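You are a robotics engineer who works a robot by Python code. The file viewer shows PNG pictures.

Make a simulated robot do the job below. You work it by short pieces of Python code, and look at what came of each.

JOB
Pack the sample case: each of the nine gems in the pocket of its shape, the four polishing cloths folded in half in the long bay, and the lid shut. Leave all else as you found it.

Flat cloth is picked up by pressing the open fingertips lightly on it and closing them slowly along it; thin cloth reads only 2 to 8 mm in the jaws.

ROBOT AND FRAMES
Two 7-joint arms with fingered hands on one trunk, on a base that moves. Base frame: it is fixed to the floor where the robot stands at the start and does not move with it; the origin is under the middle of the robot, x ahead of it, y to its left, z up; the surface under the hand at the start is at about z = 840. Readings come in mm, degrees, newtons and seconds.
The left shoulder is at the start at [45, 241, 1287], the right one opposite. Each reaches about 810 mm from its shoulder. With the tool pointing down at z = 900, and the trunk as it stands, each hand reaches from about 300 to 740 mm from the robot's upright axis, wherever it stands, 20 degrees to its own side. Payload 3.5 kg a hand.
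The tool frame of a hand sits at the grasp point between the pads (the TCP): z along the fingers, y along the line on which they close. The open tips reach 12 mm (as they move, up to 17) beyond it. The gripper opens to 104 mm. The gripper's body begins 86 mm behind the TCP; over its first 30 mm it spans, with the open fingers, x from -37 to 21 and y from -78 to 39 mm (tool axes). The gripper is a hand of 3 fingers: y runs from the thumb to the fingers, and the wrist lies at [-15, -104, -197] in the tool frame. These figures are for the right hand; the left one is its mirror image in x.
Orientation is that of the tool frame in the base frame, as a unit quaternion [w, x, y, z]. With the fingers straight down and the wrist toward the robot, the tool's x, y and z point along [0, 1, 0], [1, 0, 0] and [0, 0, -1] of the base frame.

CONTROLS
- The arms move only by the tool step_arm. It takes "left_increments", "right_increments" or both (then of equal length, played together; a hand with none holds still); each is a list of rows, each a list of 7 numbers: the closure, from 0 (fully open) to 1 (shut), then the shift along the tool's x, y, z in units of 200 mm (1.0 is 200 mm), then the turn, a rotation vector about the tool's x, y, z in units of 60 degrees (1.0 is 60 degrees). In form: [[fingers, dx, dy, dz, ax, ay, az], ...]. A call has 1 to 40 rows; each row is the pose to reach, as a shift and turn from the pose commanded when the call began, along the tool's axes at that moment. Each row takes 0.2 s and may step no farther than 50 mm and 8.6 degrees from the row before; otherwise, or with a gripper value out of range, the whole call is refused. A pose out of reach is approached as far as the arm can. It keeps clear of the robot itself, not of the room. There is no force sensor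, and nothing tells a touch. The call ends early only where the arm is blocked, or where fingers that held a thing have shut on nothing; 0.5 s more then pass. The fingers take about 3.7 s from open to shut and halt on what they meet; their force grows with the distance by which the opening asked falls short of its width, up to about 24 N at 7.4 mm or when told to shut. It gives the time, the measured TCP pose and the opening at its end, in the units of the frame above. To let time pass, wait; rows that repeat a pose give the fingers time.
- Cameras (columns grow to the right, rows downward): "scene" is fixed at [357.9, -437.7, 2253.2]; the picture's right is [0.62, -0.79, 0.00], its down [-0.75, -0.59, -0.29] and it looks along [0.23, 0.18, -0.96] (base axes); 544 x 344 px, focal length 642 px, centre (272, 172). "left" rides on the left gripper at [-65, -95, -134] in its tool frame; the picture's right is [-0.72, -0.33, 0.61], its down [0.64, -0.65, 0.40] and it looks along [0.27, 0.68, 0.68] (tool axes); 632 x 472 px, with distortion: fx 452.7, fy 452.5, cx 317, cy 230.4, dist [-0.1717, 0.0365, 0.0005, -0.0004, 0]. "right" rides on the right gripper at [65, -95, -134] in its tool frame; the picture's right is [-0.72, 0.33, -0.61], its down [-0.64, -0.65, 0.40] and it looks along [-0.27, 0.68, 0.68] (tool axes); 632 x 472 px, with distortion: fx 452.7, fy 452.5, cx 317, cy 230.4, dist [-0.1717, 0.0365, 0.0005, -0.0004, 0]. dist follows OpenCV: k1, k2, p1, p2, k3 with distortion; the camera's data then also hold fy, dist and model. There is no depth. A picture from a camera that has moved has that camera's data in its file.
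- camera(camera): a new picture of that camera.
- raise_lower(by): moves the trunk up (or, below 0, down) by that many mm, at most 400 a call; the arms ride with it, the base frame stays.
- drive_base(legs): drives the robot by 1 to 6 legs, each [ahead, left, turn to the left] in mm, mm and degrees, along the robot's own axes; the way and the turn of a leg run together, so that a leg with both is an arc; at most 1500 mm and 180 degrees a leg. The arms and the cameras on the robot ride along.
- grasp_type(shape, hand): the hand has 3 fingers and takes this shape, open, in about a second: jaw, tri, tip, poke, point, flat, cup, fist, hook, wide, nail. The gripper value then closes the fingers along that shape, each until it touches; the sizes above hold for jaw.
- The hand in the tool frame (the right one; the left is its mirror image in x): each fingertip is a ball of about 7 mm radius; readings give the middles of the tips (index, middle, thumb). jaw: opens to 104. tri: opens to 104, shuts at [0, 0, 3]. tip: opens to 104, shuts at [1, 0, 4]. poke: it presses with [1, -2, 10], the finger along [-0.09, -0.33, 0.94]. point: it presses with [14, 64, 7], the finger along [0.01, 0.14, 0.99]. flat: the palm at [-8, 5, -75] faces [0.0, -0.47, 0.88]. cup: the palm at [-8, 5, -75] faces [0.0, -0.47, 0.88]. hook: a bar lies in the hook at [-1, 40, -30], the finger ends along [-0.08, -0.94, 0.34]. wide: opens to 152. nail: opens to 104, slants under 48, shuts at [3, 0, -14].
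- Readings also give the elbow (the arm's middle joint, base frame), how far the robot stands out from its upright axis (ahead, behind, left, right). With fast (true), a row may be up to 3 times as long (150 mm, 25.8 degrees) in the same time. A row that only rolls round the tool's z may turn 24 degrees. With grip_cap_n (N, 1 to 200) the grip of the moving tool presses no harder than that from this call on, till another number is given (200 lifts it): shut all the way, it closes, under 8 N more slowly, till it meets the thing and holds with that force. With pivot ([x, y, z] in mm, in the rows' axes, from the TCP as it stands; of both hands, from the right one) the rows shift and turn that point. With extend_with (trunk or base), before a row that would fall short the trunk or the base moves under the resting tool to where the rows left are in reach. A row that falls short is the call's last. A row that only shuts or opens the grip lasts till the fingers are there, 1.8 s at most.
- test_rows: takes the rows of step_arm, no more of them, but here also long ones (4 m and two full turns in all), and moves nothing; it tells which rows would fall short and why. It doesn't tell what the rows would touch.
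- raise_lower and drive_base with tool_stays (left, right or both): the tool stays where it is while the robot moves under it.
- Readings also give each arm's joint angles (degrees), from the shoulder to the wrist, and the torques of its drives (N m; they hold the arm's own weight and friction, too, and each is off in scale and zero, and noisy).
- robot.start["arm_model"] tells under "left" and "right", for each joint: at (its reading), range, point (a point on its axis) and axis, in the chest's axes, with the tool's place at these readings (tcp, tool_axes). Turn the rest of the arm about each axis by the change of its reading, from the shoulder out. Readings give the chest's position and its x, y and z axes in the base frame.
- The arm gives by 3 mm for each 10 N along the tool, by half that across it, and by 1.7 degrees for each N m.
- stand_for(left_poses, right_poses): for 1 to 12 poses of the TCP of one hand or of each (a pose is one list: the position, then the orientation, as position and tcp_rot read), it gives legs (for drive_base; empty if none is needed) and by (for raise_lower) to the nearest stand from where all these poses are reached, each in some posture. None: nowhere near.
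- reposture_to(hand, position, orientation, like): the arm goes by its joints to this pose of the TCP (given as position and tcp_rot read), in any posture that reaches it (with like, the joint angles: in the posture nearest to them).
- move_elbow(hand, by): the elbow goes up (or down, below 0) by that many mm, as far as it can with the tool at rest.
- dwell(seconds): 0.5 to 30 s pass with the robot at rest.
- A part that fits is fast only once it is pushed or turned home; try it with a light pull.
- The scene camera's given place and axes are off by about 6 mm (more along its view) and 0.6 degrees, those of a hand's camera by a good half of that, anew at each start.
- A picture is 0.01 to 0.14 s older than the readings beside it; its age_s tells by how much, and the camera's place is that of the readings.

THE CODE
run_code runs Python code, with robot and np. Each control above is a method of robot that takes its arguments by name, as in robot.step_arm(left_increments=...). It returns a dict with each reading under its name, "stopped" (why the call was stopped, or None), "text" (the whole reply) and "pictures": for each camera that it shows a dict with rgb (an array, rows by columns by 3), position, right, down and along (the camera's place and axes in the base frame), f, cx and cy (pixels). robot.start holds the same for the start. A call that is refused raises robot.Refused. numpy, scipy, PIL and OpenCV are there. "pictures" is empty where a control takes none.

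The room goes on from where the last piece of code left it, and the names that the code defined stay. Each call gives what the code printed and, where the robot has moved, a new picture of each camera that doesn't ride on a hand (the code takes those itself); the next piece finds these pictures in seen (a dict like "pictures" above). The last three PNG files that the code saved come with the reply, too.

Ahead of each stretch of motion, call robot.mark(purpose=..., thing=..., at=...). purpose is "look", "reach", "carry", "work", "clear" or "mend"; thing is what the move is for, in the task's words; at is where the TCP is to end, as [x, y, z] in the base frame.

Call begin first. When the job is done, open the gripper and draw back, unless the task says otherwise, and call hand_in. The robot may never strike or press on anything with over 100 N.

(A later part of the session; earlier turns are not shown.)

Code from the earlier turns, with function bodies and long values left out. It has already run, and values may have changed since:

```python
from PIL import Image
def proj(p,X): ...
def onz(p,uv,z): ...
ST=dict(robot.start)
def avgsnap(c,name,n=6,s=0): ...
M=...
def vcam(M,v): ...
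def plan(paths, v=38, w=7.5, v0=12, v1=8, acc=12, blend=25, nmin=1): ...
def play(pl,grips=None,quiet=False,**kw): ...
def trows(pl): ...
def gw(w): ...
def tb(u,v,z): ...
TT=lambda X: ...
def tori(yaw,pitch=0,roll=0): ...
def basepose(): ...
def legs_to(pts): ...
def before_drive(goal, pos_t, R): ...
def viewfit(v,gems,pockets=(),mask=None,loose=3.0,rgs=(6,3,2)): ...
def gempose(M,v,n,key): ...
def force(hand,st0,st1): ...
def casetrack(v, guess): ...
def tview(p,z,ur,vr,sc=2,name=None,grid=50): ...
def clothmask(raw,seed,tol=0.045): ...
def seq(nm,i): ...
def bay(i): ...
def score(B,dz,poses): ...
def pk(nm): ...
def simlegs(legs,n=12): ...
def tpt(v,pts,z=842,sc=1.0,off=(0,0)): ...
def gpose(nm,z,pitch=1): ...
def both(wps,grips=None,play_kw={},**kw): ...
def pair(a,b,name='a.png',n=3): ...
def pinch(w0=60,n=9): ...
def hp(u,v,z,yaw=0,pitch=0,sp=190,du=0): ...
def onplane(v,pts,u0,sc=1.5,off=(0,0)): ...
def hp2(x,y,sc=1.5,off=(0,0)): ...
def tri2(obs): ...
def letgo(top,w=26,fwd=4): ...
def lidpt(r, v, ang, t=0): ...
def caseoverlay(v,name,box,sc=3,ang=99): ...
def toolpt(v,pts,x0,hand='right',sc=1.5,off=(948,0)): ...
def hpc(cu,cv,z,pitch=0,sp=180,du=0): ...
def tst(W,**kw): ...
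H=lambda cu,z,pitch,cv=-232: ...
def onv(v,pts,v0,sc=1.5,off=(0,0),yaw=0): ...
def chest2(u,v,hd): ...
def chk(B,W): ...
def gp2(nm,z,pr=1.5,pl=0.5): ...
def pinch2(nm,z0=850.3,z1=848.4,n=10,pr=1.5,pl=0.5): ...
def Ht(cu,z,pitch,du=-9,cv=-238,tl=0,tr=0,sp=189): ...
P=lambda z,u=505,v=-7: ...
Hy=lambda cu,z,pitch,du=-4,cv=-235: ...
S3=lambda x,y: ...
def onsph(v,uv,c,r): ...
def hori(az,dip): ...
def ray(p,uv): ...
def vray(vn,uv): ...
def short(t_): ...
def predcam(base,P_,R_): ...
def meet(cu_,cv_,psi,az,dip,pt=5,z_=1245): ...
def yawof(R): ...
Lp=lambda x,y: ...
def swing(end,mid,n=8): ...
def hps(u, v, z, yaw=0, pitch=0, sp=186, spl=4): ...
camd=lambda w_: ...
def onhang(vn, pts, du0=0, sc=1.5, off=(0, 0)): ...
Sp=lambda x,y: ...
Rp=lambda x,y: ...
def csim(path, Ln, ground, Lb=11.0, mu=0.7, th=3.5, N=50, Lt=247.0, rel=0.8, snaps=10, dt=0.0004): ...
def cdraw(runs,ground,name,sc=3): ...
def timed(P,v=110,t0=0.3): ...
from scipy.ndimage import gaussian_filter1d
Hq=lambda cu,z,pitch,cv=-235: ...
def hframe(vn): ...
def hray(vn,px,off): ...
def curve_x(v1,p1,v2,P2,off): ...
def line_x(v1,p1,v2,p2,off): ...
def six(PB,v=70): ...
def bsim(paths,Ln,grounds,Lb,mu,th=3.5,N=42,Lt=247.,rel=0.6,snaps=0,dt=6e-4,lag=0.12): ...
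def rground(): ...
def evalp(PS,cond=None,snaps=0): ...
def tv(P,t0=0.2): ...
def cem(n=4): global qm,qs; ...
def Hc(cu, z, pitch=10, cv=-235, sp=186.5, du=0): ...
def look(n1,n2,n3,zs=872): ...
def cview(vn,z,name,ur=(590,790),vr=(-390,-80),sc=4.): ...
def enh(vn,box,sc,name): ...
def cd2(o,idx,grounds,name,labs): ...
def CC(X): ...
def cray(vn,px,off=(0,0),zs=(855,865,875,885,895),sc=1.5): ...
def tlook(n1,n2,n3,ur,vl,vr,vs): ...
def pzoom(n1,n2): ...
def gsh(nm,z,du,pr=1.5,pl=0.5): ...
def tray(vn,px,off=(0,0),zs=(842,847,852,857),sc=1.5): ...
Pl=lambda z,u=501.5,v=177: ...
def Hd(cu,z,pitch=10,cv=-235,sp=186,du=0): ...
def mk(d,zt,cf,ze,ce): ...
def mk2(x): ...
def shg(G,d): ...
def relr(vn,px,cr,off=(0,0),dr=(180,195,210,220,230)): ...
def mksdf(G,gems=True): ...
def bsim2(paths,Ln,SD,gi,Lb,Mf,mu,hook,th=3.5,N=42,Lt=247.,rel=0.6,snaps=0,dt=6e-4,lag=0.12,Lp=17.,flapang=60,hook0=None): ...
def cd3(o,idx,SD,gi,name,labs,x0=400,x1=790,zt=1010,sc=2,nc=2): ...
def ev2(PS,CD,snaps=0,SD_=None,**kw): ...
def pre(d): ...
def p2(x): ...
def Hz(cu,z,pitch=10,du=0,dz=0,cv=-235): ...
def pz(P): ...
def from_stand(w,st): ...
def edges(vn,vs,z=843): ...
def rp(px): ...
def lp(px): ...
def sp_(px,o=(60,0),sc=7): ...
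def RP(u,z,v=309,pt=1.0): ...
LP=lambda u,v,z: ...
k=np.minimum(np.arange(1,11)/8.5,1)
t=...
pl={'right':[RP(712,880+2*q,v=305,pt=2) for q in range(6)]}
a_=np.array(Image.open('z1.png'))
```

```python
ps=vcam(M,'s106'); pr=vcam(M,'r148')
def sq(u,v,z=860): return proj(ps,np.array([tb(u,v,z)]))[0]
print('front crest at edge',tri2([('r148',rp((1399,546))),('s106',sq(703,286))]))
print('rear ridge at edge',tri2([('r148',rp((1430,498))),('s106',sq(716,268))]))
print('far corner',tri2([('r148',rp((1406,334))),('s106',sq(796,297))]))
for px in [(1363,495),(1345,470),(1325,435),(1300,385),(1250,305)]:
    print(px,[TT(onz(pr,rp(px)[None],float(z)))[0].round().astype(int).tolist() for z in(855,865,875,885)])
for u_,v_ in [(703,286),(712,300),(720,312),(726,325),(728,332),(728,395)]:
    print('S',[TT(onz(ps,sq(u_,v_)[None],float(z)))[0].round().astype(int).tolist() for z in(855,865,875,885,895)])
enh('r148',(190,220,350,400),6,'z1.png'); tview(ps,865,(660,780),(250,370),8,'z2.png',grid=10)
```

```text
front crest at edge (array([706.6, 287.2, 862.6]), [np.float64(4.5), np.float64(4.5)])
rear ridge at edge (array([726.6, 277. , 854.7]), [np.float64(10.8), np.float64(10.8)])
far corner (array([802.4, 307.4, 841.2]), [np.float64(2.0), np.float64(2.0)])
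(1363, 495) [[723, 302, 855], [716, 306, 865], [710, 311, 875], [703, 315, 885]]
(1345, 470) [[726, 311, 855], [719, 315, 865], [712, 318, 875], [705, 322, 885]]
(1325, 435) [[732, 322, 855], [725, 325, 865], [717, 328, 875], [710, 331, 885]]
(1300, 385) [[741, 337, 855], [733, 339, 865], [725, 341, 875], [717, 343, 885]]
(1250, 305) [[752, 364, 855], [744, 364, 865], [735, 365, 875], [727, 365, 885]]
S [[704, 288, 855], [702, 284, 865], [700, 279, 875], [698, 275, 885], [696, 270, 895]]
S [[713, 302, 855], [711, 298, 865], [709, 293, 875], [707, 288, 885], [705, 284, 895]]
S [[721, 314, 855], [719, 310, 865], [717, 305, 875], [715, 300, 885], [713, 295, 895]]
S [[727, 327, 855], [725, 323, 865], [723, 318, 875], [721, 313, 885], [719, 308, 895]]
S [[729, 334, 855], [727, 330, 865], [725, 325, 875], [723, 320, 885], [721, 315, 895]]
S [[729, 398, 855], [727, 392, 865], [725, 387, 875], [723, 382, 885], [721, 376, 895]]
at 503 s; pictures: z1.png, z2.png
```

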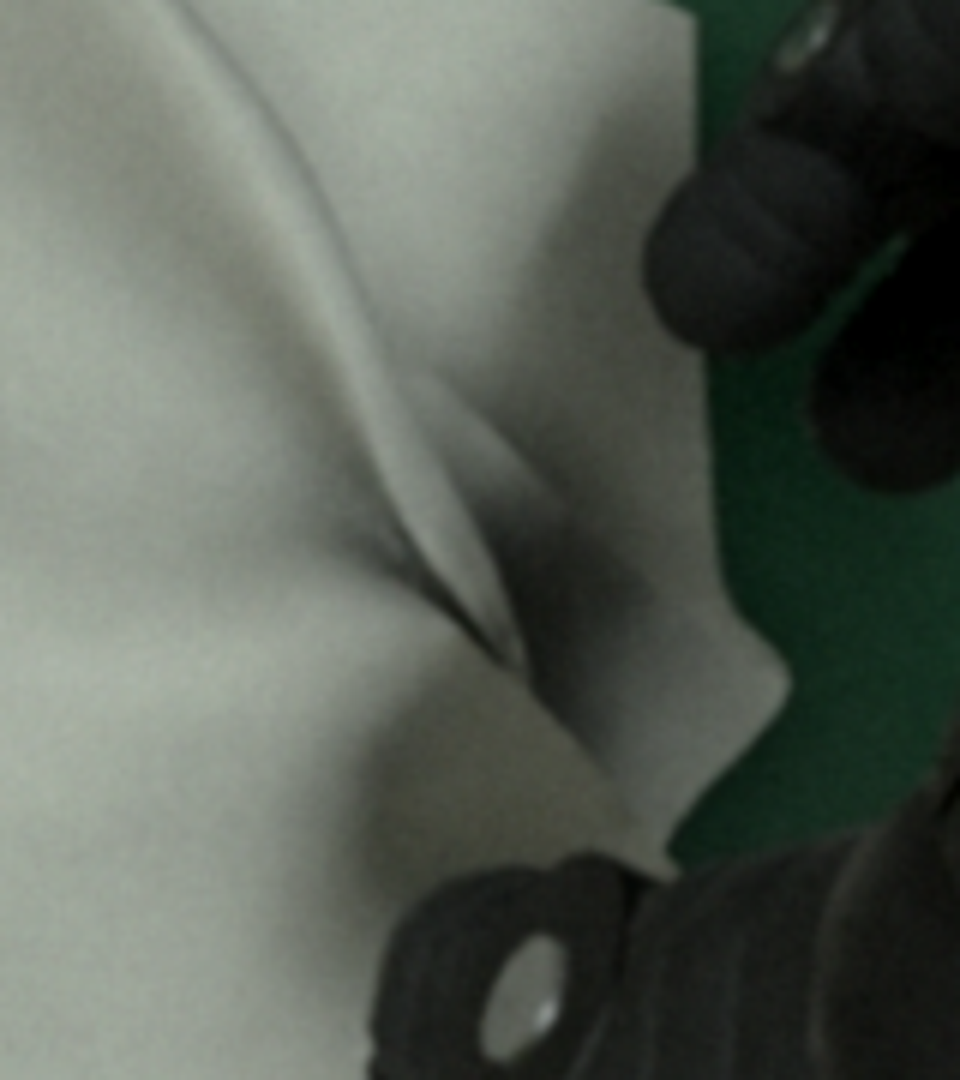

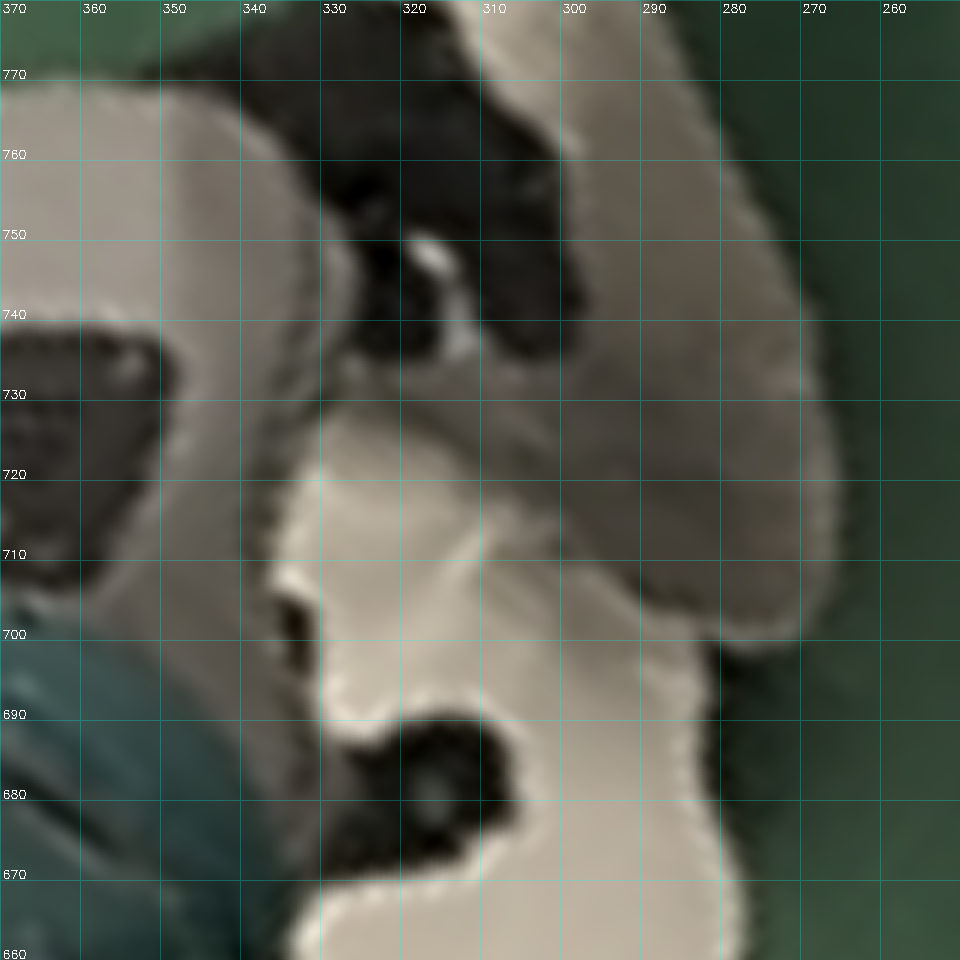

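```python
RQ=lambda u,v,z,yw=-4,pt=2:(tb(u,v,z),tori(yw,pt))
pl=plan({'right':[RQ(714,314,880),RQ(714,314,857)]},v=12,v0=8,v1=4,acc=4,blend=8); t=trows(pl); print(t[:150])
if 'short' not in t:
    play(pl,{'right':gw(35)},quiet=True)
    print(ST['right_gripper_width'],ST['right_fingertips'],TT(np.array(ST['right_position'])))
    pair('r149','l107',n=2); enh('r149',(140,180,380,440),4,'z1.png')
```

```text
right hand would fall short: row 3, 4, 5 (row 3: joint 2 at its end (1 is at the shoulder); short by 10.0 mm and 0.0 degrees; the last pose is in reac
at 503 s; pictures: scene
```

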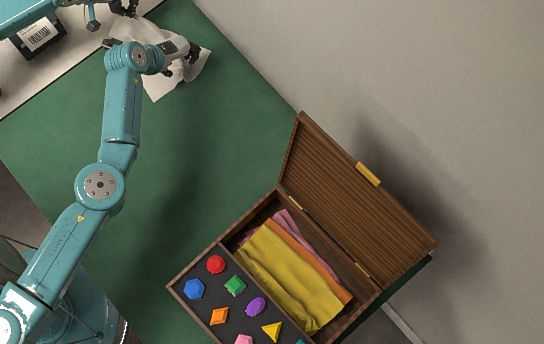

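```python
for yw,pt in((0,3),(2,3),(3,4)):
    pl=plan({'right':[RQ(714,313,880,yw,pt),RQ(714,313,857,yw,pt)]},v=12,v0=8,v1=4,acc=4,blend=8); t=trows(pl); print(yw,pt,t[:150].split('\n')[0])
    if 'short' not in t: break
if 'short' not in t:
    play(pl,{'right':gw(35)},quiet=True)
    print(ST['right_gripper_width'],ST['right_fingertips'],TT(np.array(ST['right_position'])))
    pair('r149','l107',n=2); enh('r149',(140,180,380,440),4,'z1.png')
```

```text
0 3 every row is in reach
35.8 [[6.1, 24.8, 4.0], [-11.4, 21.7, 3.4], [0.4, -25.2, 3.5]] [[714.13 313.73 857.4 ]]
at 505 s; pictures: scene, a.png, z1.png
```

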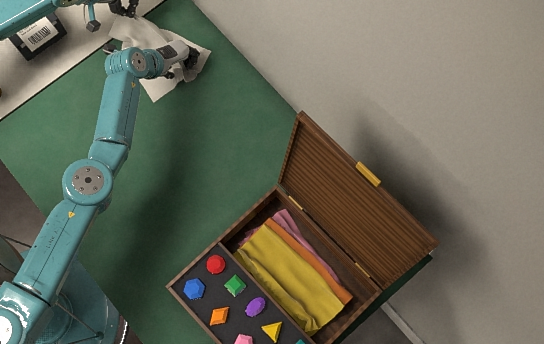

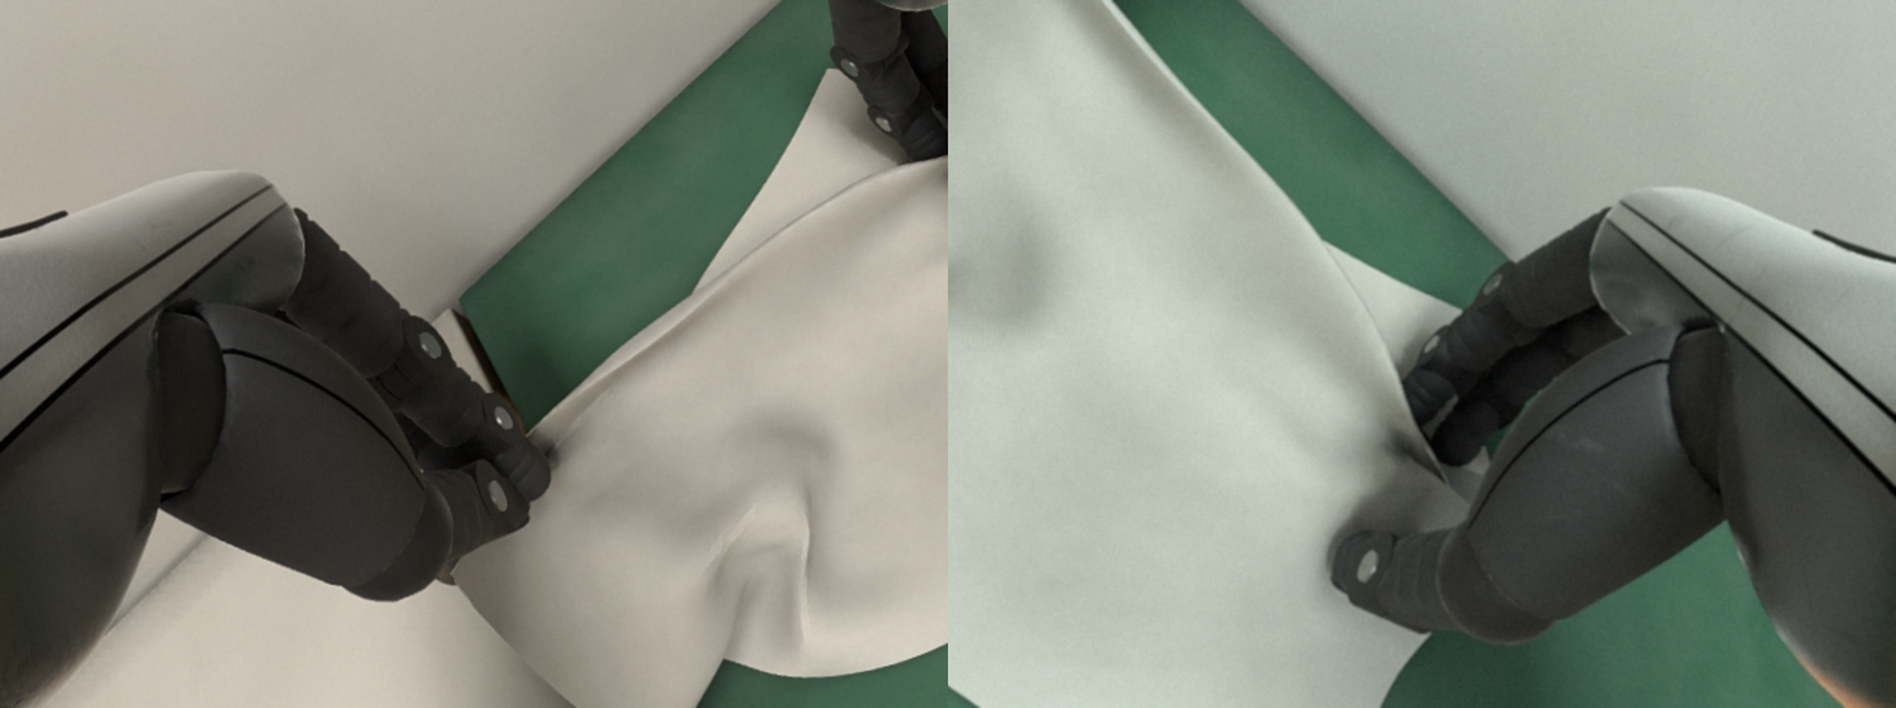

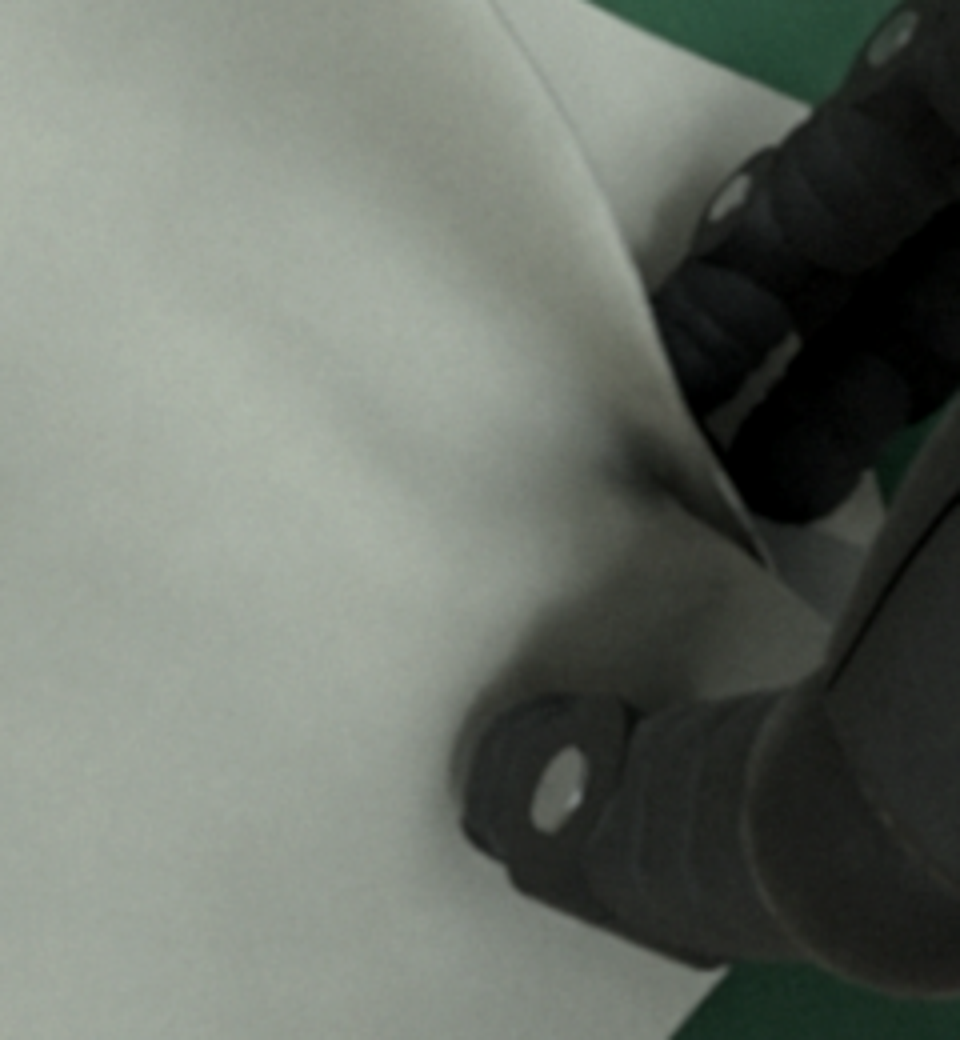

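```python
pl={'right':[RQ(714,313,857-0.25*q,0,3) for q in range(1,8)]}
play(pl,{'right':1.0},quiet=True)
for i in range(4): robot.camera(camera='scene')
print(ST['right_gripper_width'],ST['right_fingertips'],TT(np.array(ST['right_position'])))
pair('r150','l108',n=2); enh('r150',(140,180,380,440),4,'z1.png')
```

```text
0.0 [[5.5, 0.8, 4.2], [-11.9, 0.9, 4.2], [-0.9, -7.2, 3.9]] [[714.77 312.64 855.2 ]]
at 509 s; pictures: scene, a.png, z1.png
```

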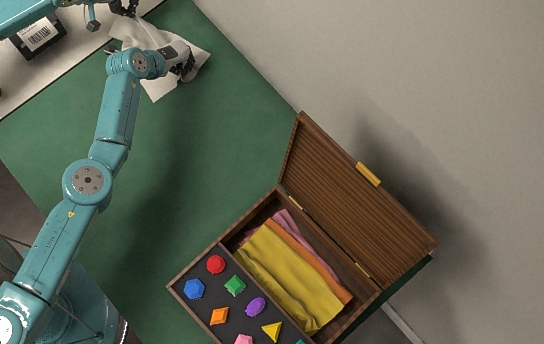

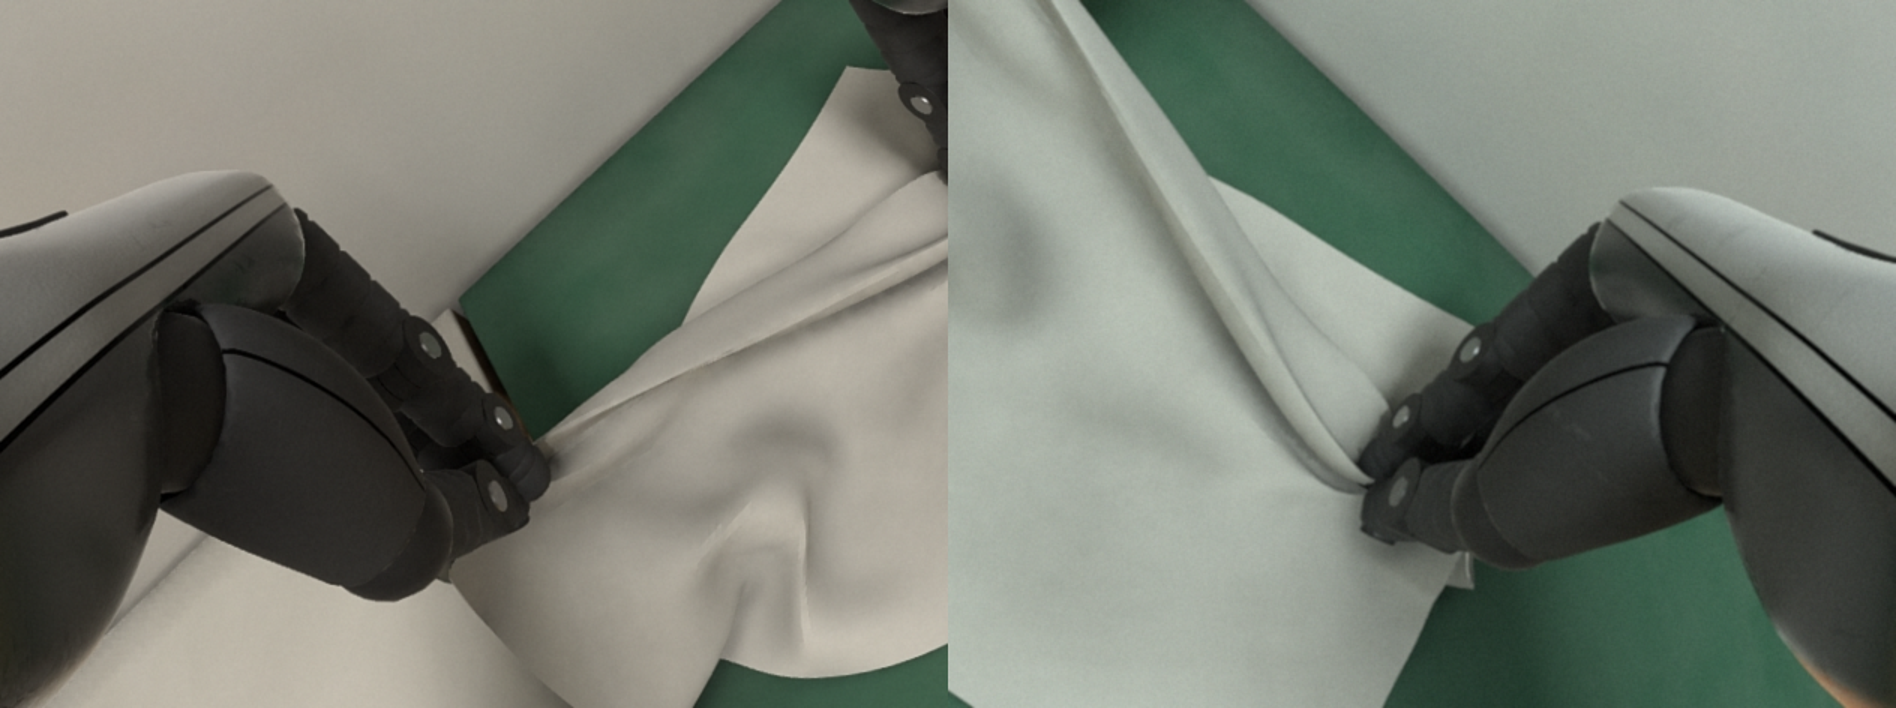

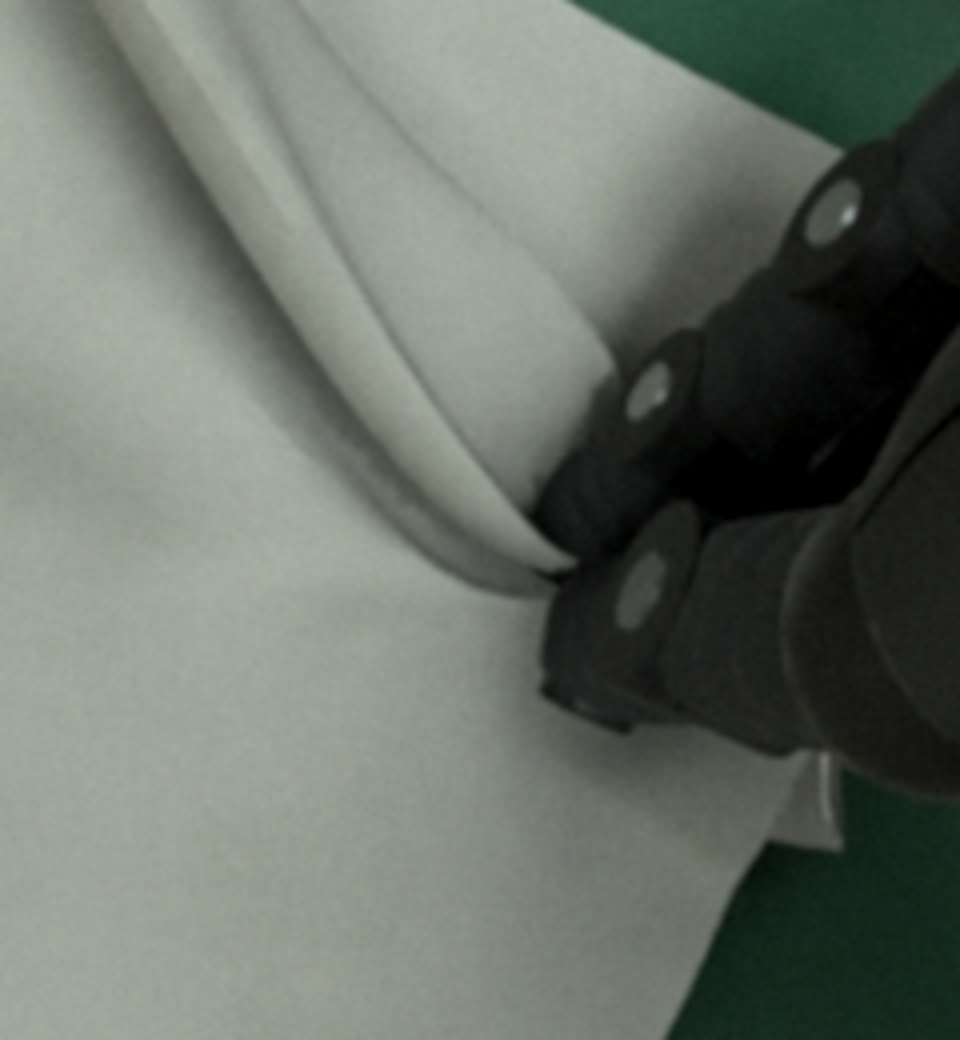

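```python
W=[{'right':RQ(705,300,905,0,3),'left':LP(702,474,935)},hp(675,368,992,0,4,181,0)]
print(tst(W)[1][:100])
robot.mark(purpose='carry',thing='white polishing cloth',at=[float(x) for x in W[-1]['right'][0]])
r=both(W,play_kw=dict(quiet=True),v=16,v0=6,v1=6,acc=4)
for hd in('right','left'): print(hd,ST[hd+'_gripper_width'],ST[hd+'_fingertips'])
pair('r151','l109',n=3); avgsnap('scene','s109',4); enh('s109',(60,0,260,150),7,'z1.png')
```

```text
every row is in reach
left fingertips at the last pose, as now bent (base frame): [[751.0, 306.0, 98
right 0.0 [[5.5, 0.8, 4.2], [-11.9, 0.9, 4.2], [-1.4, -7.3, 3.3]]
left 0.0 [[-6.3, -2.6, 2.1], [11.3, 7.0, 3.0], [3.1, -5.7, 0.0]]
at 512 s; pictures: scene, a.png, z1.png
```

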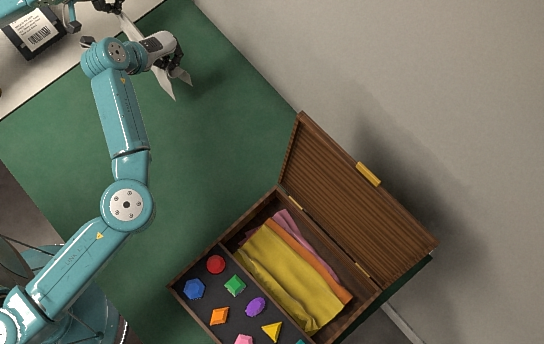

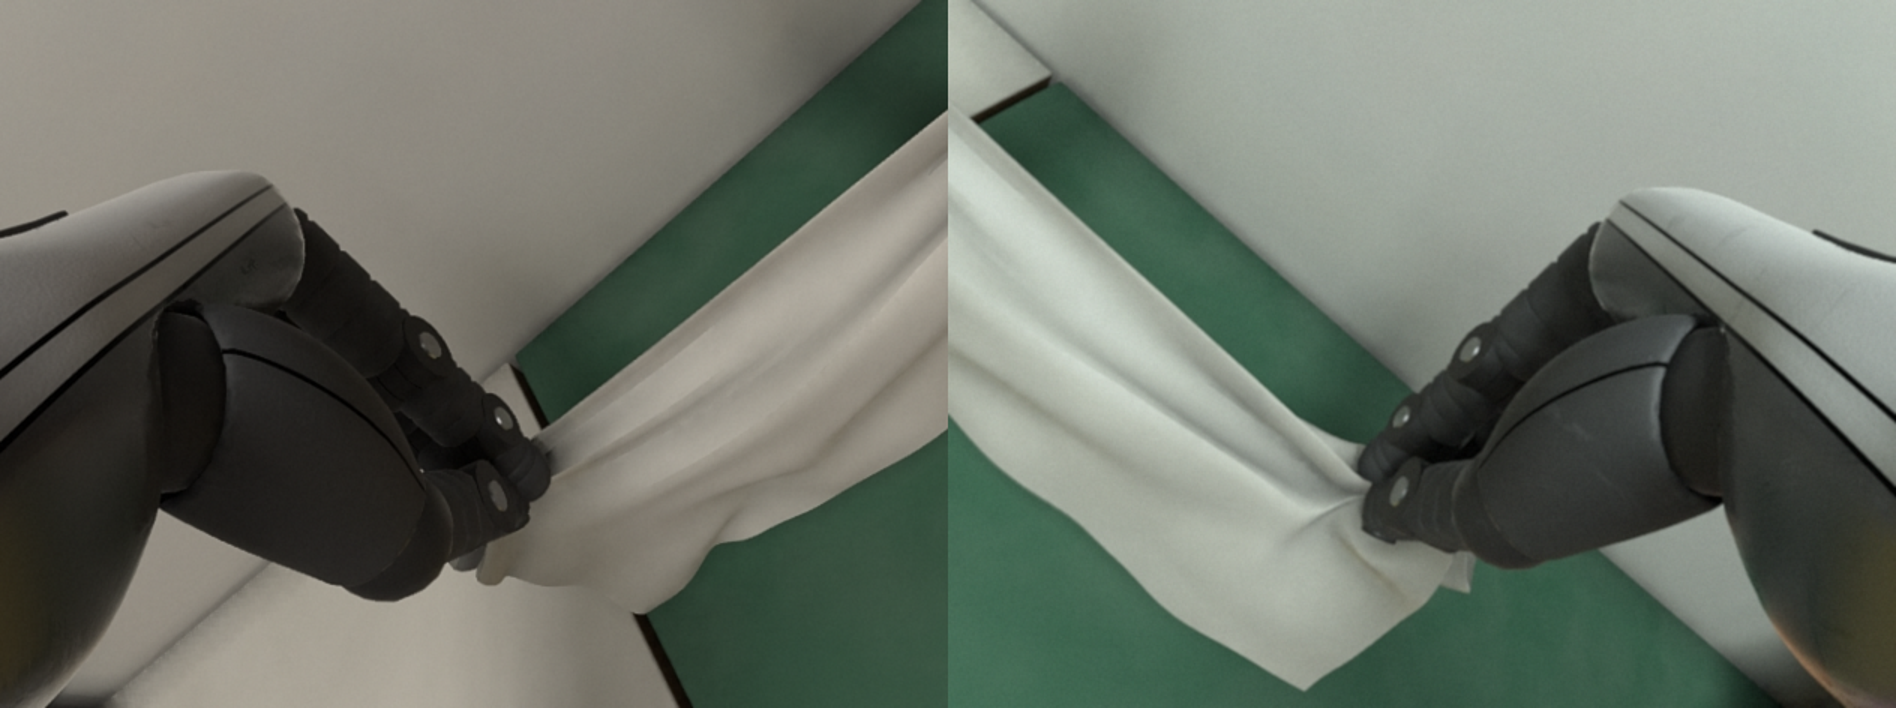

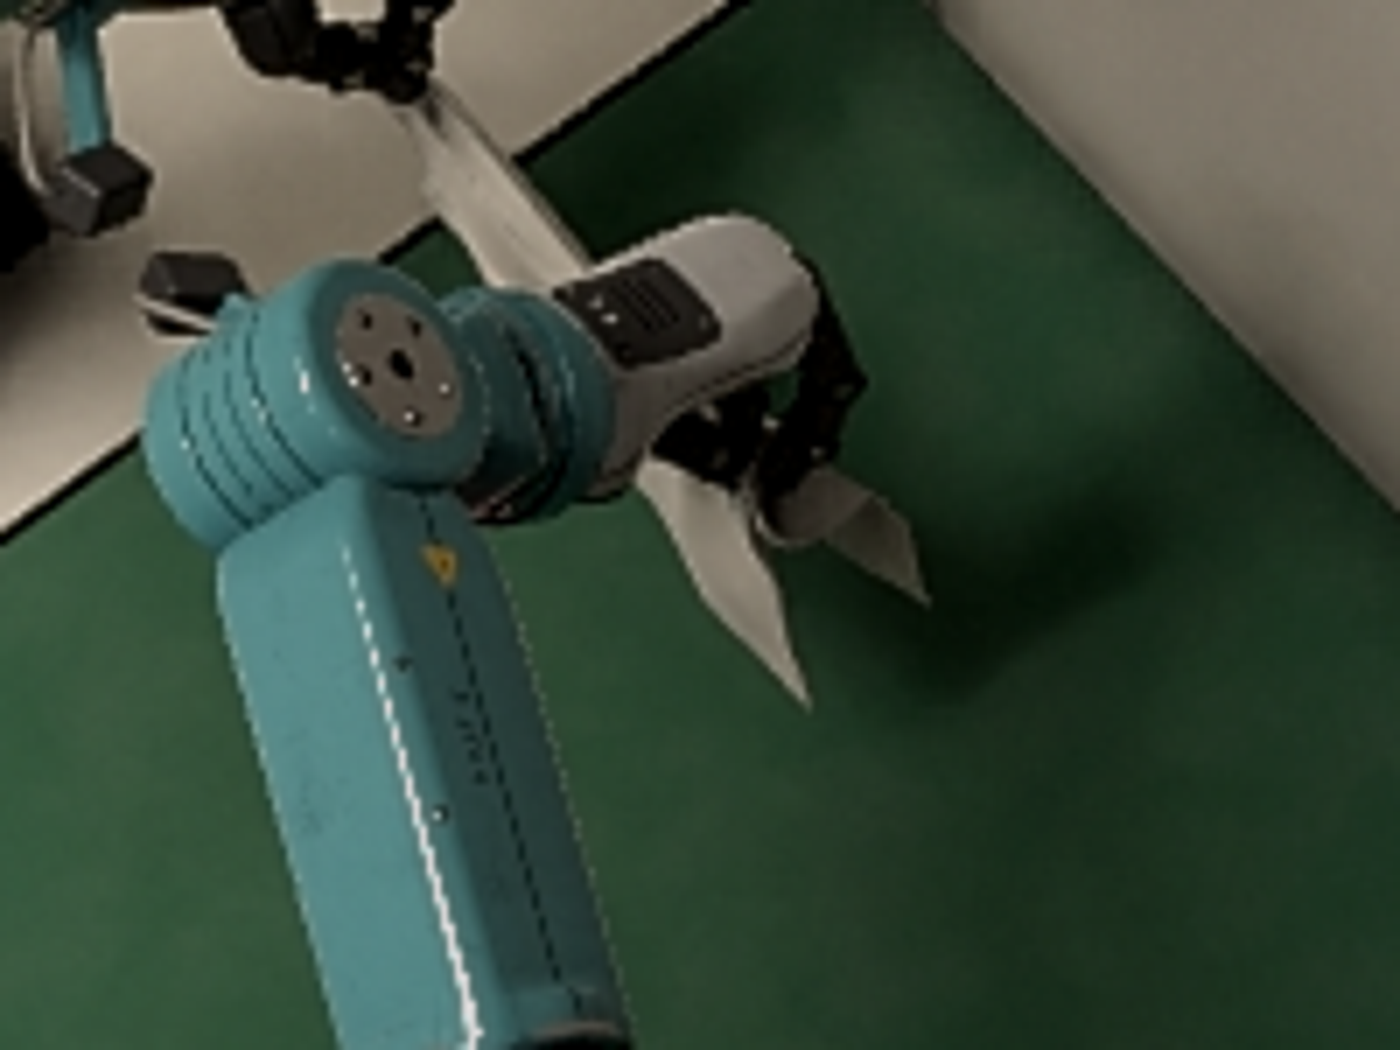

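```python
print('near right',tri2([('r151',rp((1305,690))),('s109',sp_((808,710)))]))
print('near left',tri2([('l109',lp((643,613))),('s109',sp_((428,200)))]))
ps=vcam(M,'s109')
print('far right',[TT(onz(ps,sp_((930,607))[None],float(z)))[0].round().tolist() for z in(860,875,890,905)])
print('lobe',[TT(onz(ps,sp_((785,545))[None],float(z)))[0].round().tolist() for z in(950,965,980)],tri2([('r151',rp((1470,590))),('s109',sp_((785,545)))]))
for px in [(955,425),(1080,520),(1170,612)]: print('R',[TT(onz(vcam(M,'r151'),rp(px)[None],float(z)))[0].round().astype(int).tolist() for z in(860,875,890,905)])
for px in [(720,545),(830,500),(940,435)]: print('L',[TT(onz(vcam(M,'l109'),lp(px)[None],float(z)))[0].round().astype(int).tolist() for z in(860,875,890,905)])
print(TT(np.array(ST['right_position'])),TT(np.array(ST['left_position'])))
enh('l109',(280,150,632,430),4,'z1.png'); enh('r151',(0,150,370,472),4,'z2.png')
```

```text
near right (array([647. , 236.5, 895. ]), [np.float64(2.1), np.float64(2.1)])
near left (array([665.3, 473.5, 884.9]), [np.float64(0.7), np.float64(0.7)])
far right [[705.0, 254.0, 860.0], [702.0, 247.0, 875.0], [699.0, 241.0, 890.0], [696.0, 234.0, 905.0]]
lobe [[666.0, 261.0, 950.0], [663.0, 254.0, 965.0], [661.0, 247.0, 980.0]] (array([661.5, 246.2, 984.4]), [np.float64(1.9), np.float64(1.9)])
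R [[667, 388, 860], [662, 385, 875], [656, 383, 890], [650, 380, 905]]
R [[667, 331, 860], [662, 332, 875], [656, 333, 890], [651, 334, 905]]
R [[658, 284, 860], [653, 288, 875], [648, 291, 890], [643, 295, 905]]
L [[681, 441, 860], [675, 438, 875], [668, 436, 890], [662, 433, 905]]
L [[670, 397, 860], [664, 397, 875], [658, 396, 890], [652, 396, 905]]
L [[664, 351, 860], [658, 354, 875], [653, 356, 890], [647, 359, 905]]
[[674.97 278.03 990.7 ]] [[675.29 457.03 989.2 ]]
at 512 s; pictures: z1.png, z2.png
```

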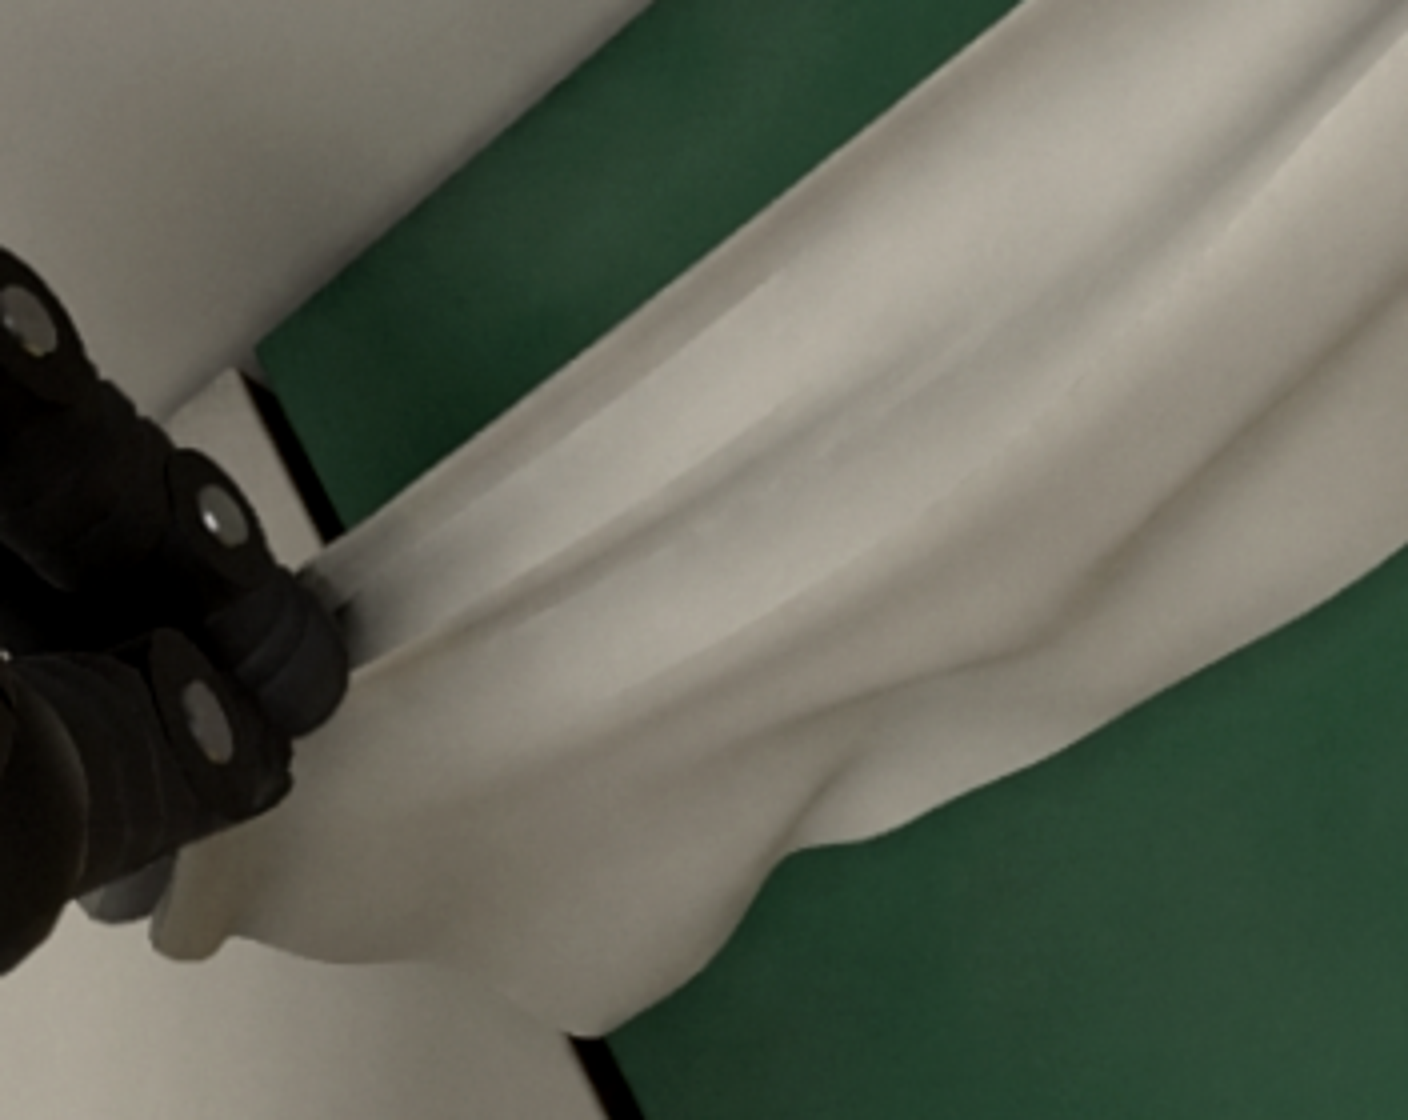

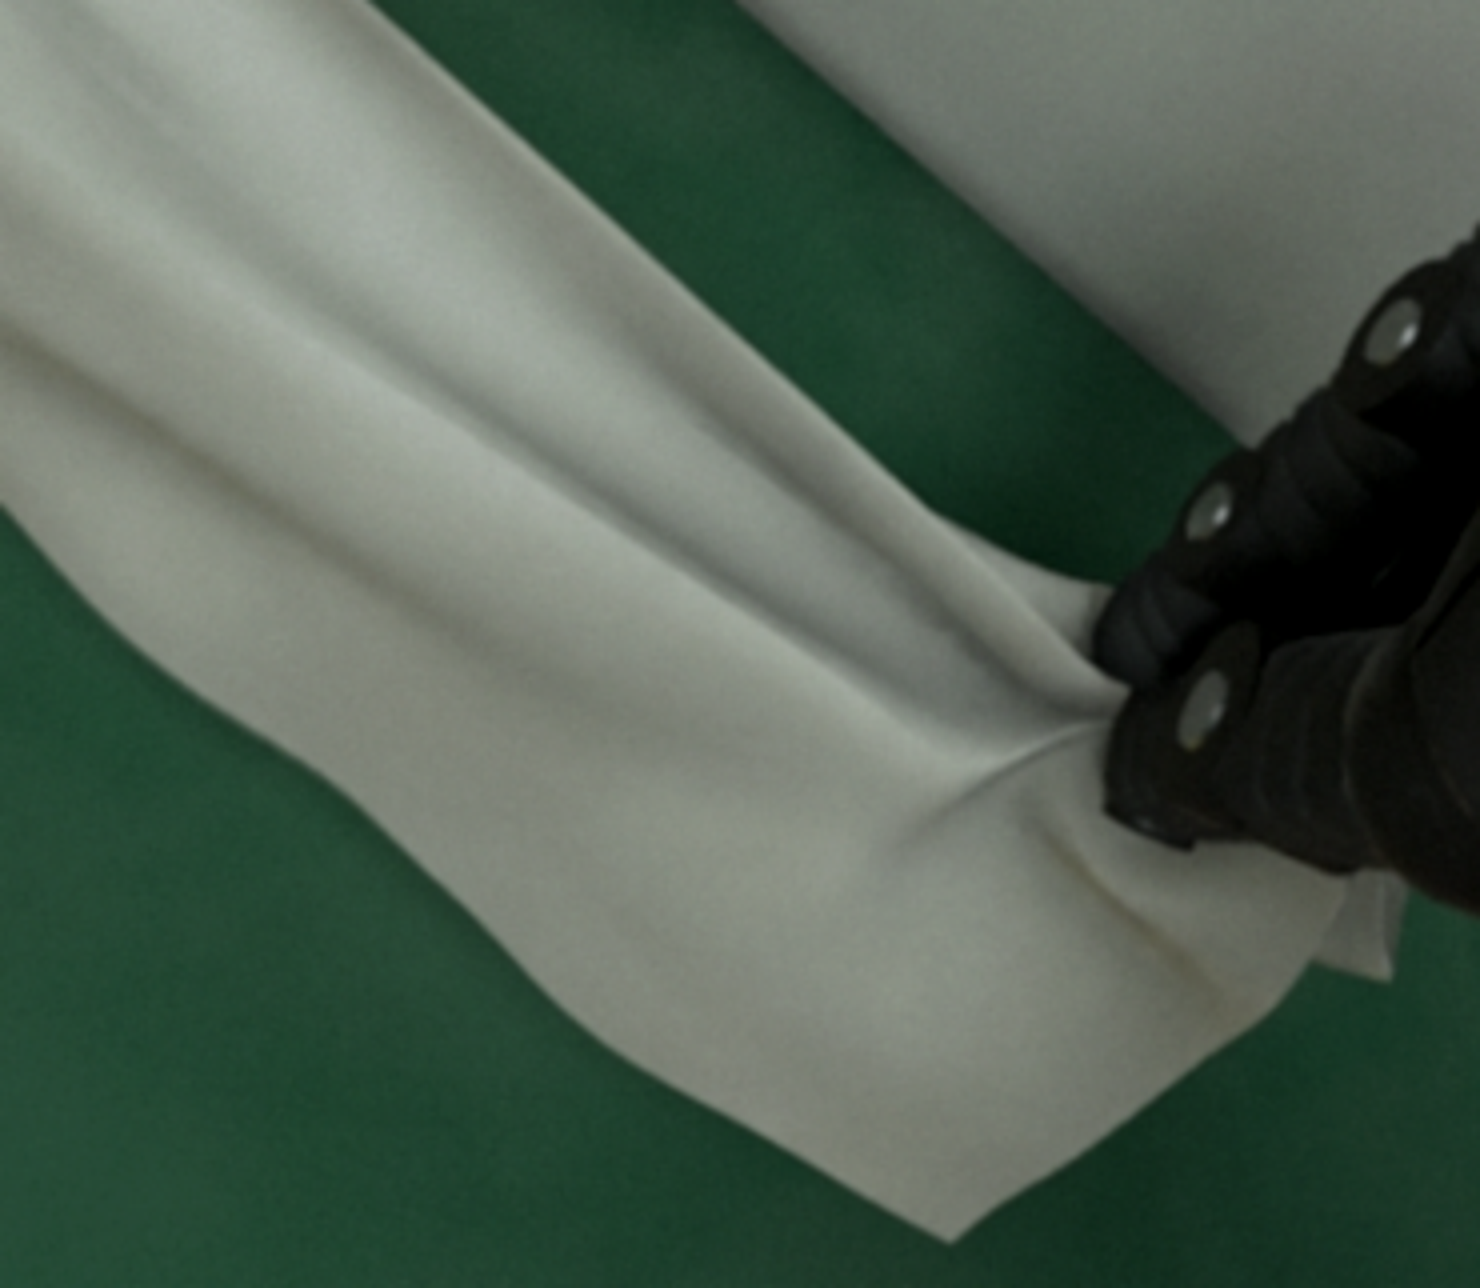

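```python
zs=(865,875,885,895)
for px in [(1130,375),(1000,255),(1320,505)]: print('R ridge',cray('r138',px,off=(948,0),zs=zs))
for px in [(780,335),(920,222),(640,480)]: print('L ridge',cray('l96',px,zs=zs))
for px in [(560,255),(750,85)]: print('L fold',cray('l96',px,zs=zs))
for px in [(1300,235),(1100,60)]: print('R fold',cray('r138',px,off=(948,0),zs=zs))
gx=np.arange(590,790.); GR5=np.c_[gx,gaussian_filter1d(np.interp(gx,[604,607,620,631,637,643,655,675,700,710,714,730,735,746,751,790],[858,860,877,888,888,879,874,872,875,874,866,865,858,856,848,848]),1.5)]
SD5=[mksdf(GR5,True),mksdf(GR5,False)]
CA=[(122,0,9,250,0.6,35),(122,1,8,150,0.6,30),(116,1,9,400,0.6,40),(128,0,9,300,0.5,35)]
def pa(zt,c1,z1,ce,ze): return [(420,1060,-25,100),(420,975,-25,100),(520,zt,-10,110),(620,zt,8,110),(c1,z1,20,100),(ce,ze,28,80)]
PS=[pa(972,690,955,742,892),pa(965,690,945,742,885),pa(972,700,950,746,895),pa(960,680,940,738,884)]
a_,b_,c_,o_,gi_=ev2(PS,CA,snaps=16,SD_=SD5,hook0=[35]*16,th=2.5); print(np.c_[a_,b_,c_].round(0))
cd3(o_,[0,1,2,3,4,5,8,12],SD5,gi_,'z1.png',[str(i) for i in [0,1,2,3,4,5,8,12]])
st2=(5.4,-100.5,0)
print(tst([hp(560,300,1000,4,0,177)])[1][:100])
```

```text
R ridge [[636, -255, 865], [634, -255, 875], [633, -255, 885], [632, -255, 895]]
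R ridge [[639, -199, 865], [637, -202, 875], [636, -205, 885], [634, -207, 895]]
R ridge [[640, -331, 865], [639, -328, 875], [637, -325, 885], [636, -322, 895]]
L ridge [[640, -222, 865], [638, -222, 875], [636, -221, 885], [635, -220, 895]]
L ridge [[639, -279, 865], [637, -276, 875], [635, -273, 885], [634, -270, 895]]
L ridge [[631, -157, 865], [630, -159, 875], [628, -161, 885], [627, -163, 895]]
L fold [[715, -183, 865], [710, -184, 875], [704, -185, 885], [699, -186, 895]]
L fold [[715, -275, 865], [710, -272, 875], [705, -269, 885], [700, -266, 895]]
R fold [[713, -267, 865], [708, -267, 875], [703, -267, 885], [698, -266, 895]]
R fold [[712, -174, 865], [707, -178, 875], [702, -181, 885], [698, -185, 895]]
[[  7.   6.  19.   8.   5.   5.  18.   7. 117. 117. 124. 118.]
 [  6.   6.  19.   8.   5.   5.  17.   8. 116. 117. 124. 116.]
 [  7.   6.  20.   8.   5.   5.  18.   6. 117. 118. 123. 118.]
 [  6.   6.  19.   9.   6.   5.  18.   8. 117. 117. 124. 117.]]
every row is in reach
left fingertips at the last pose, as now bent (base frame): [[618.0, 262.0, 99
at 512 s; pictures: scene, z1.png
```

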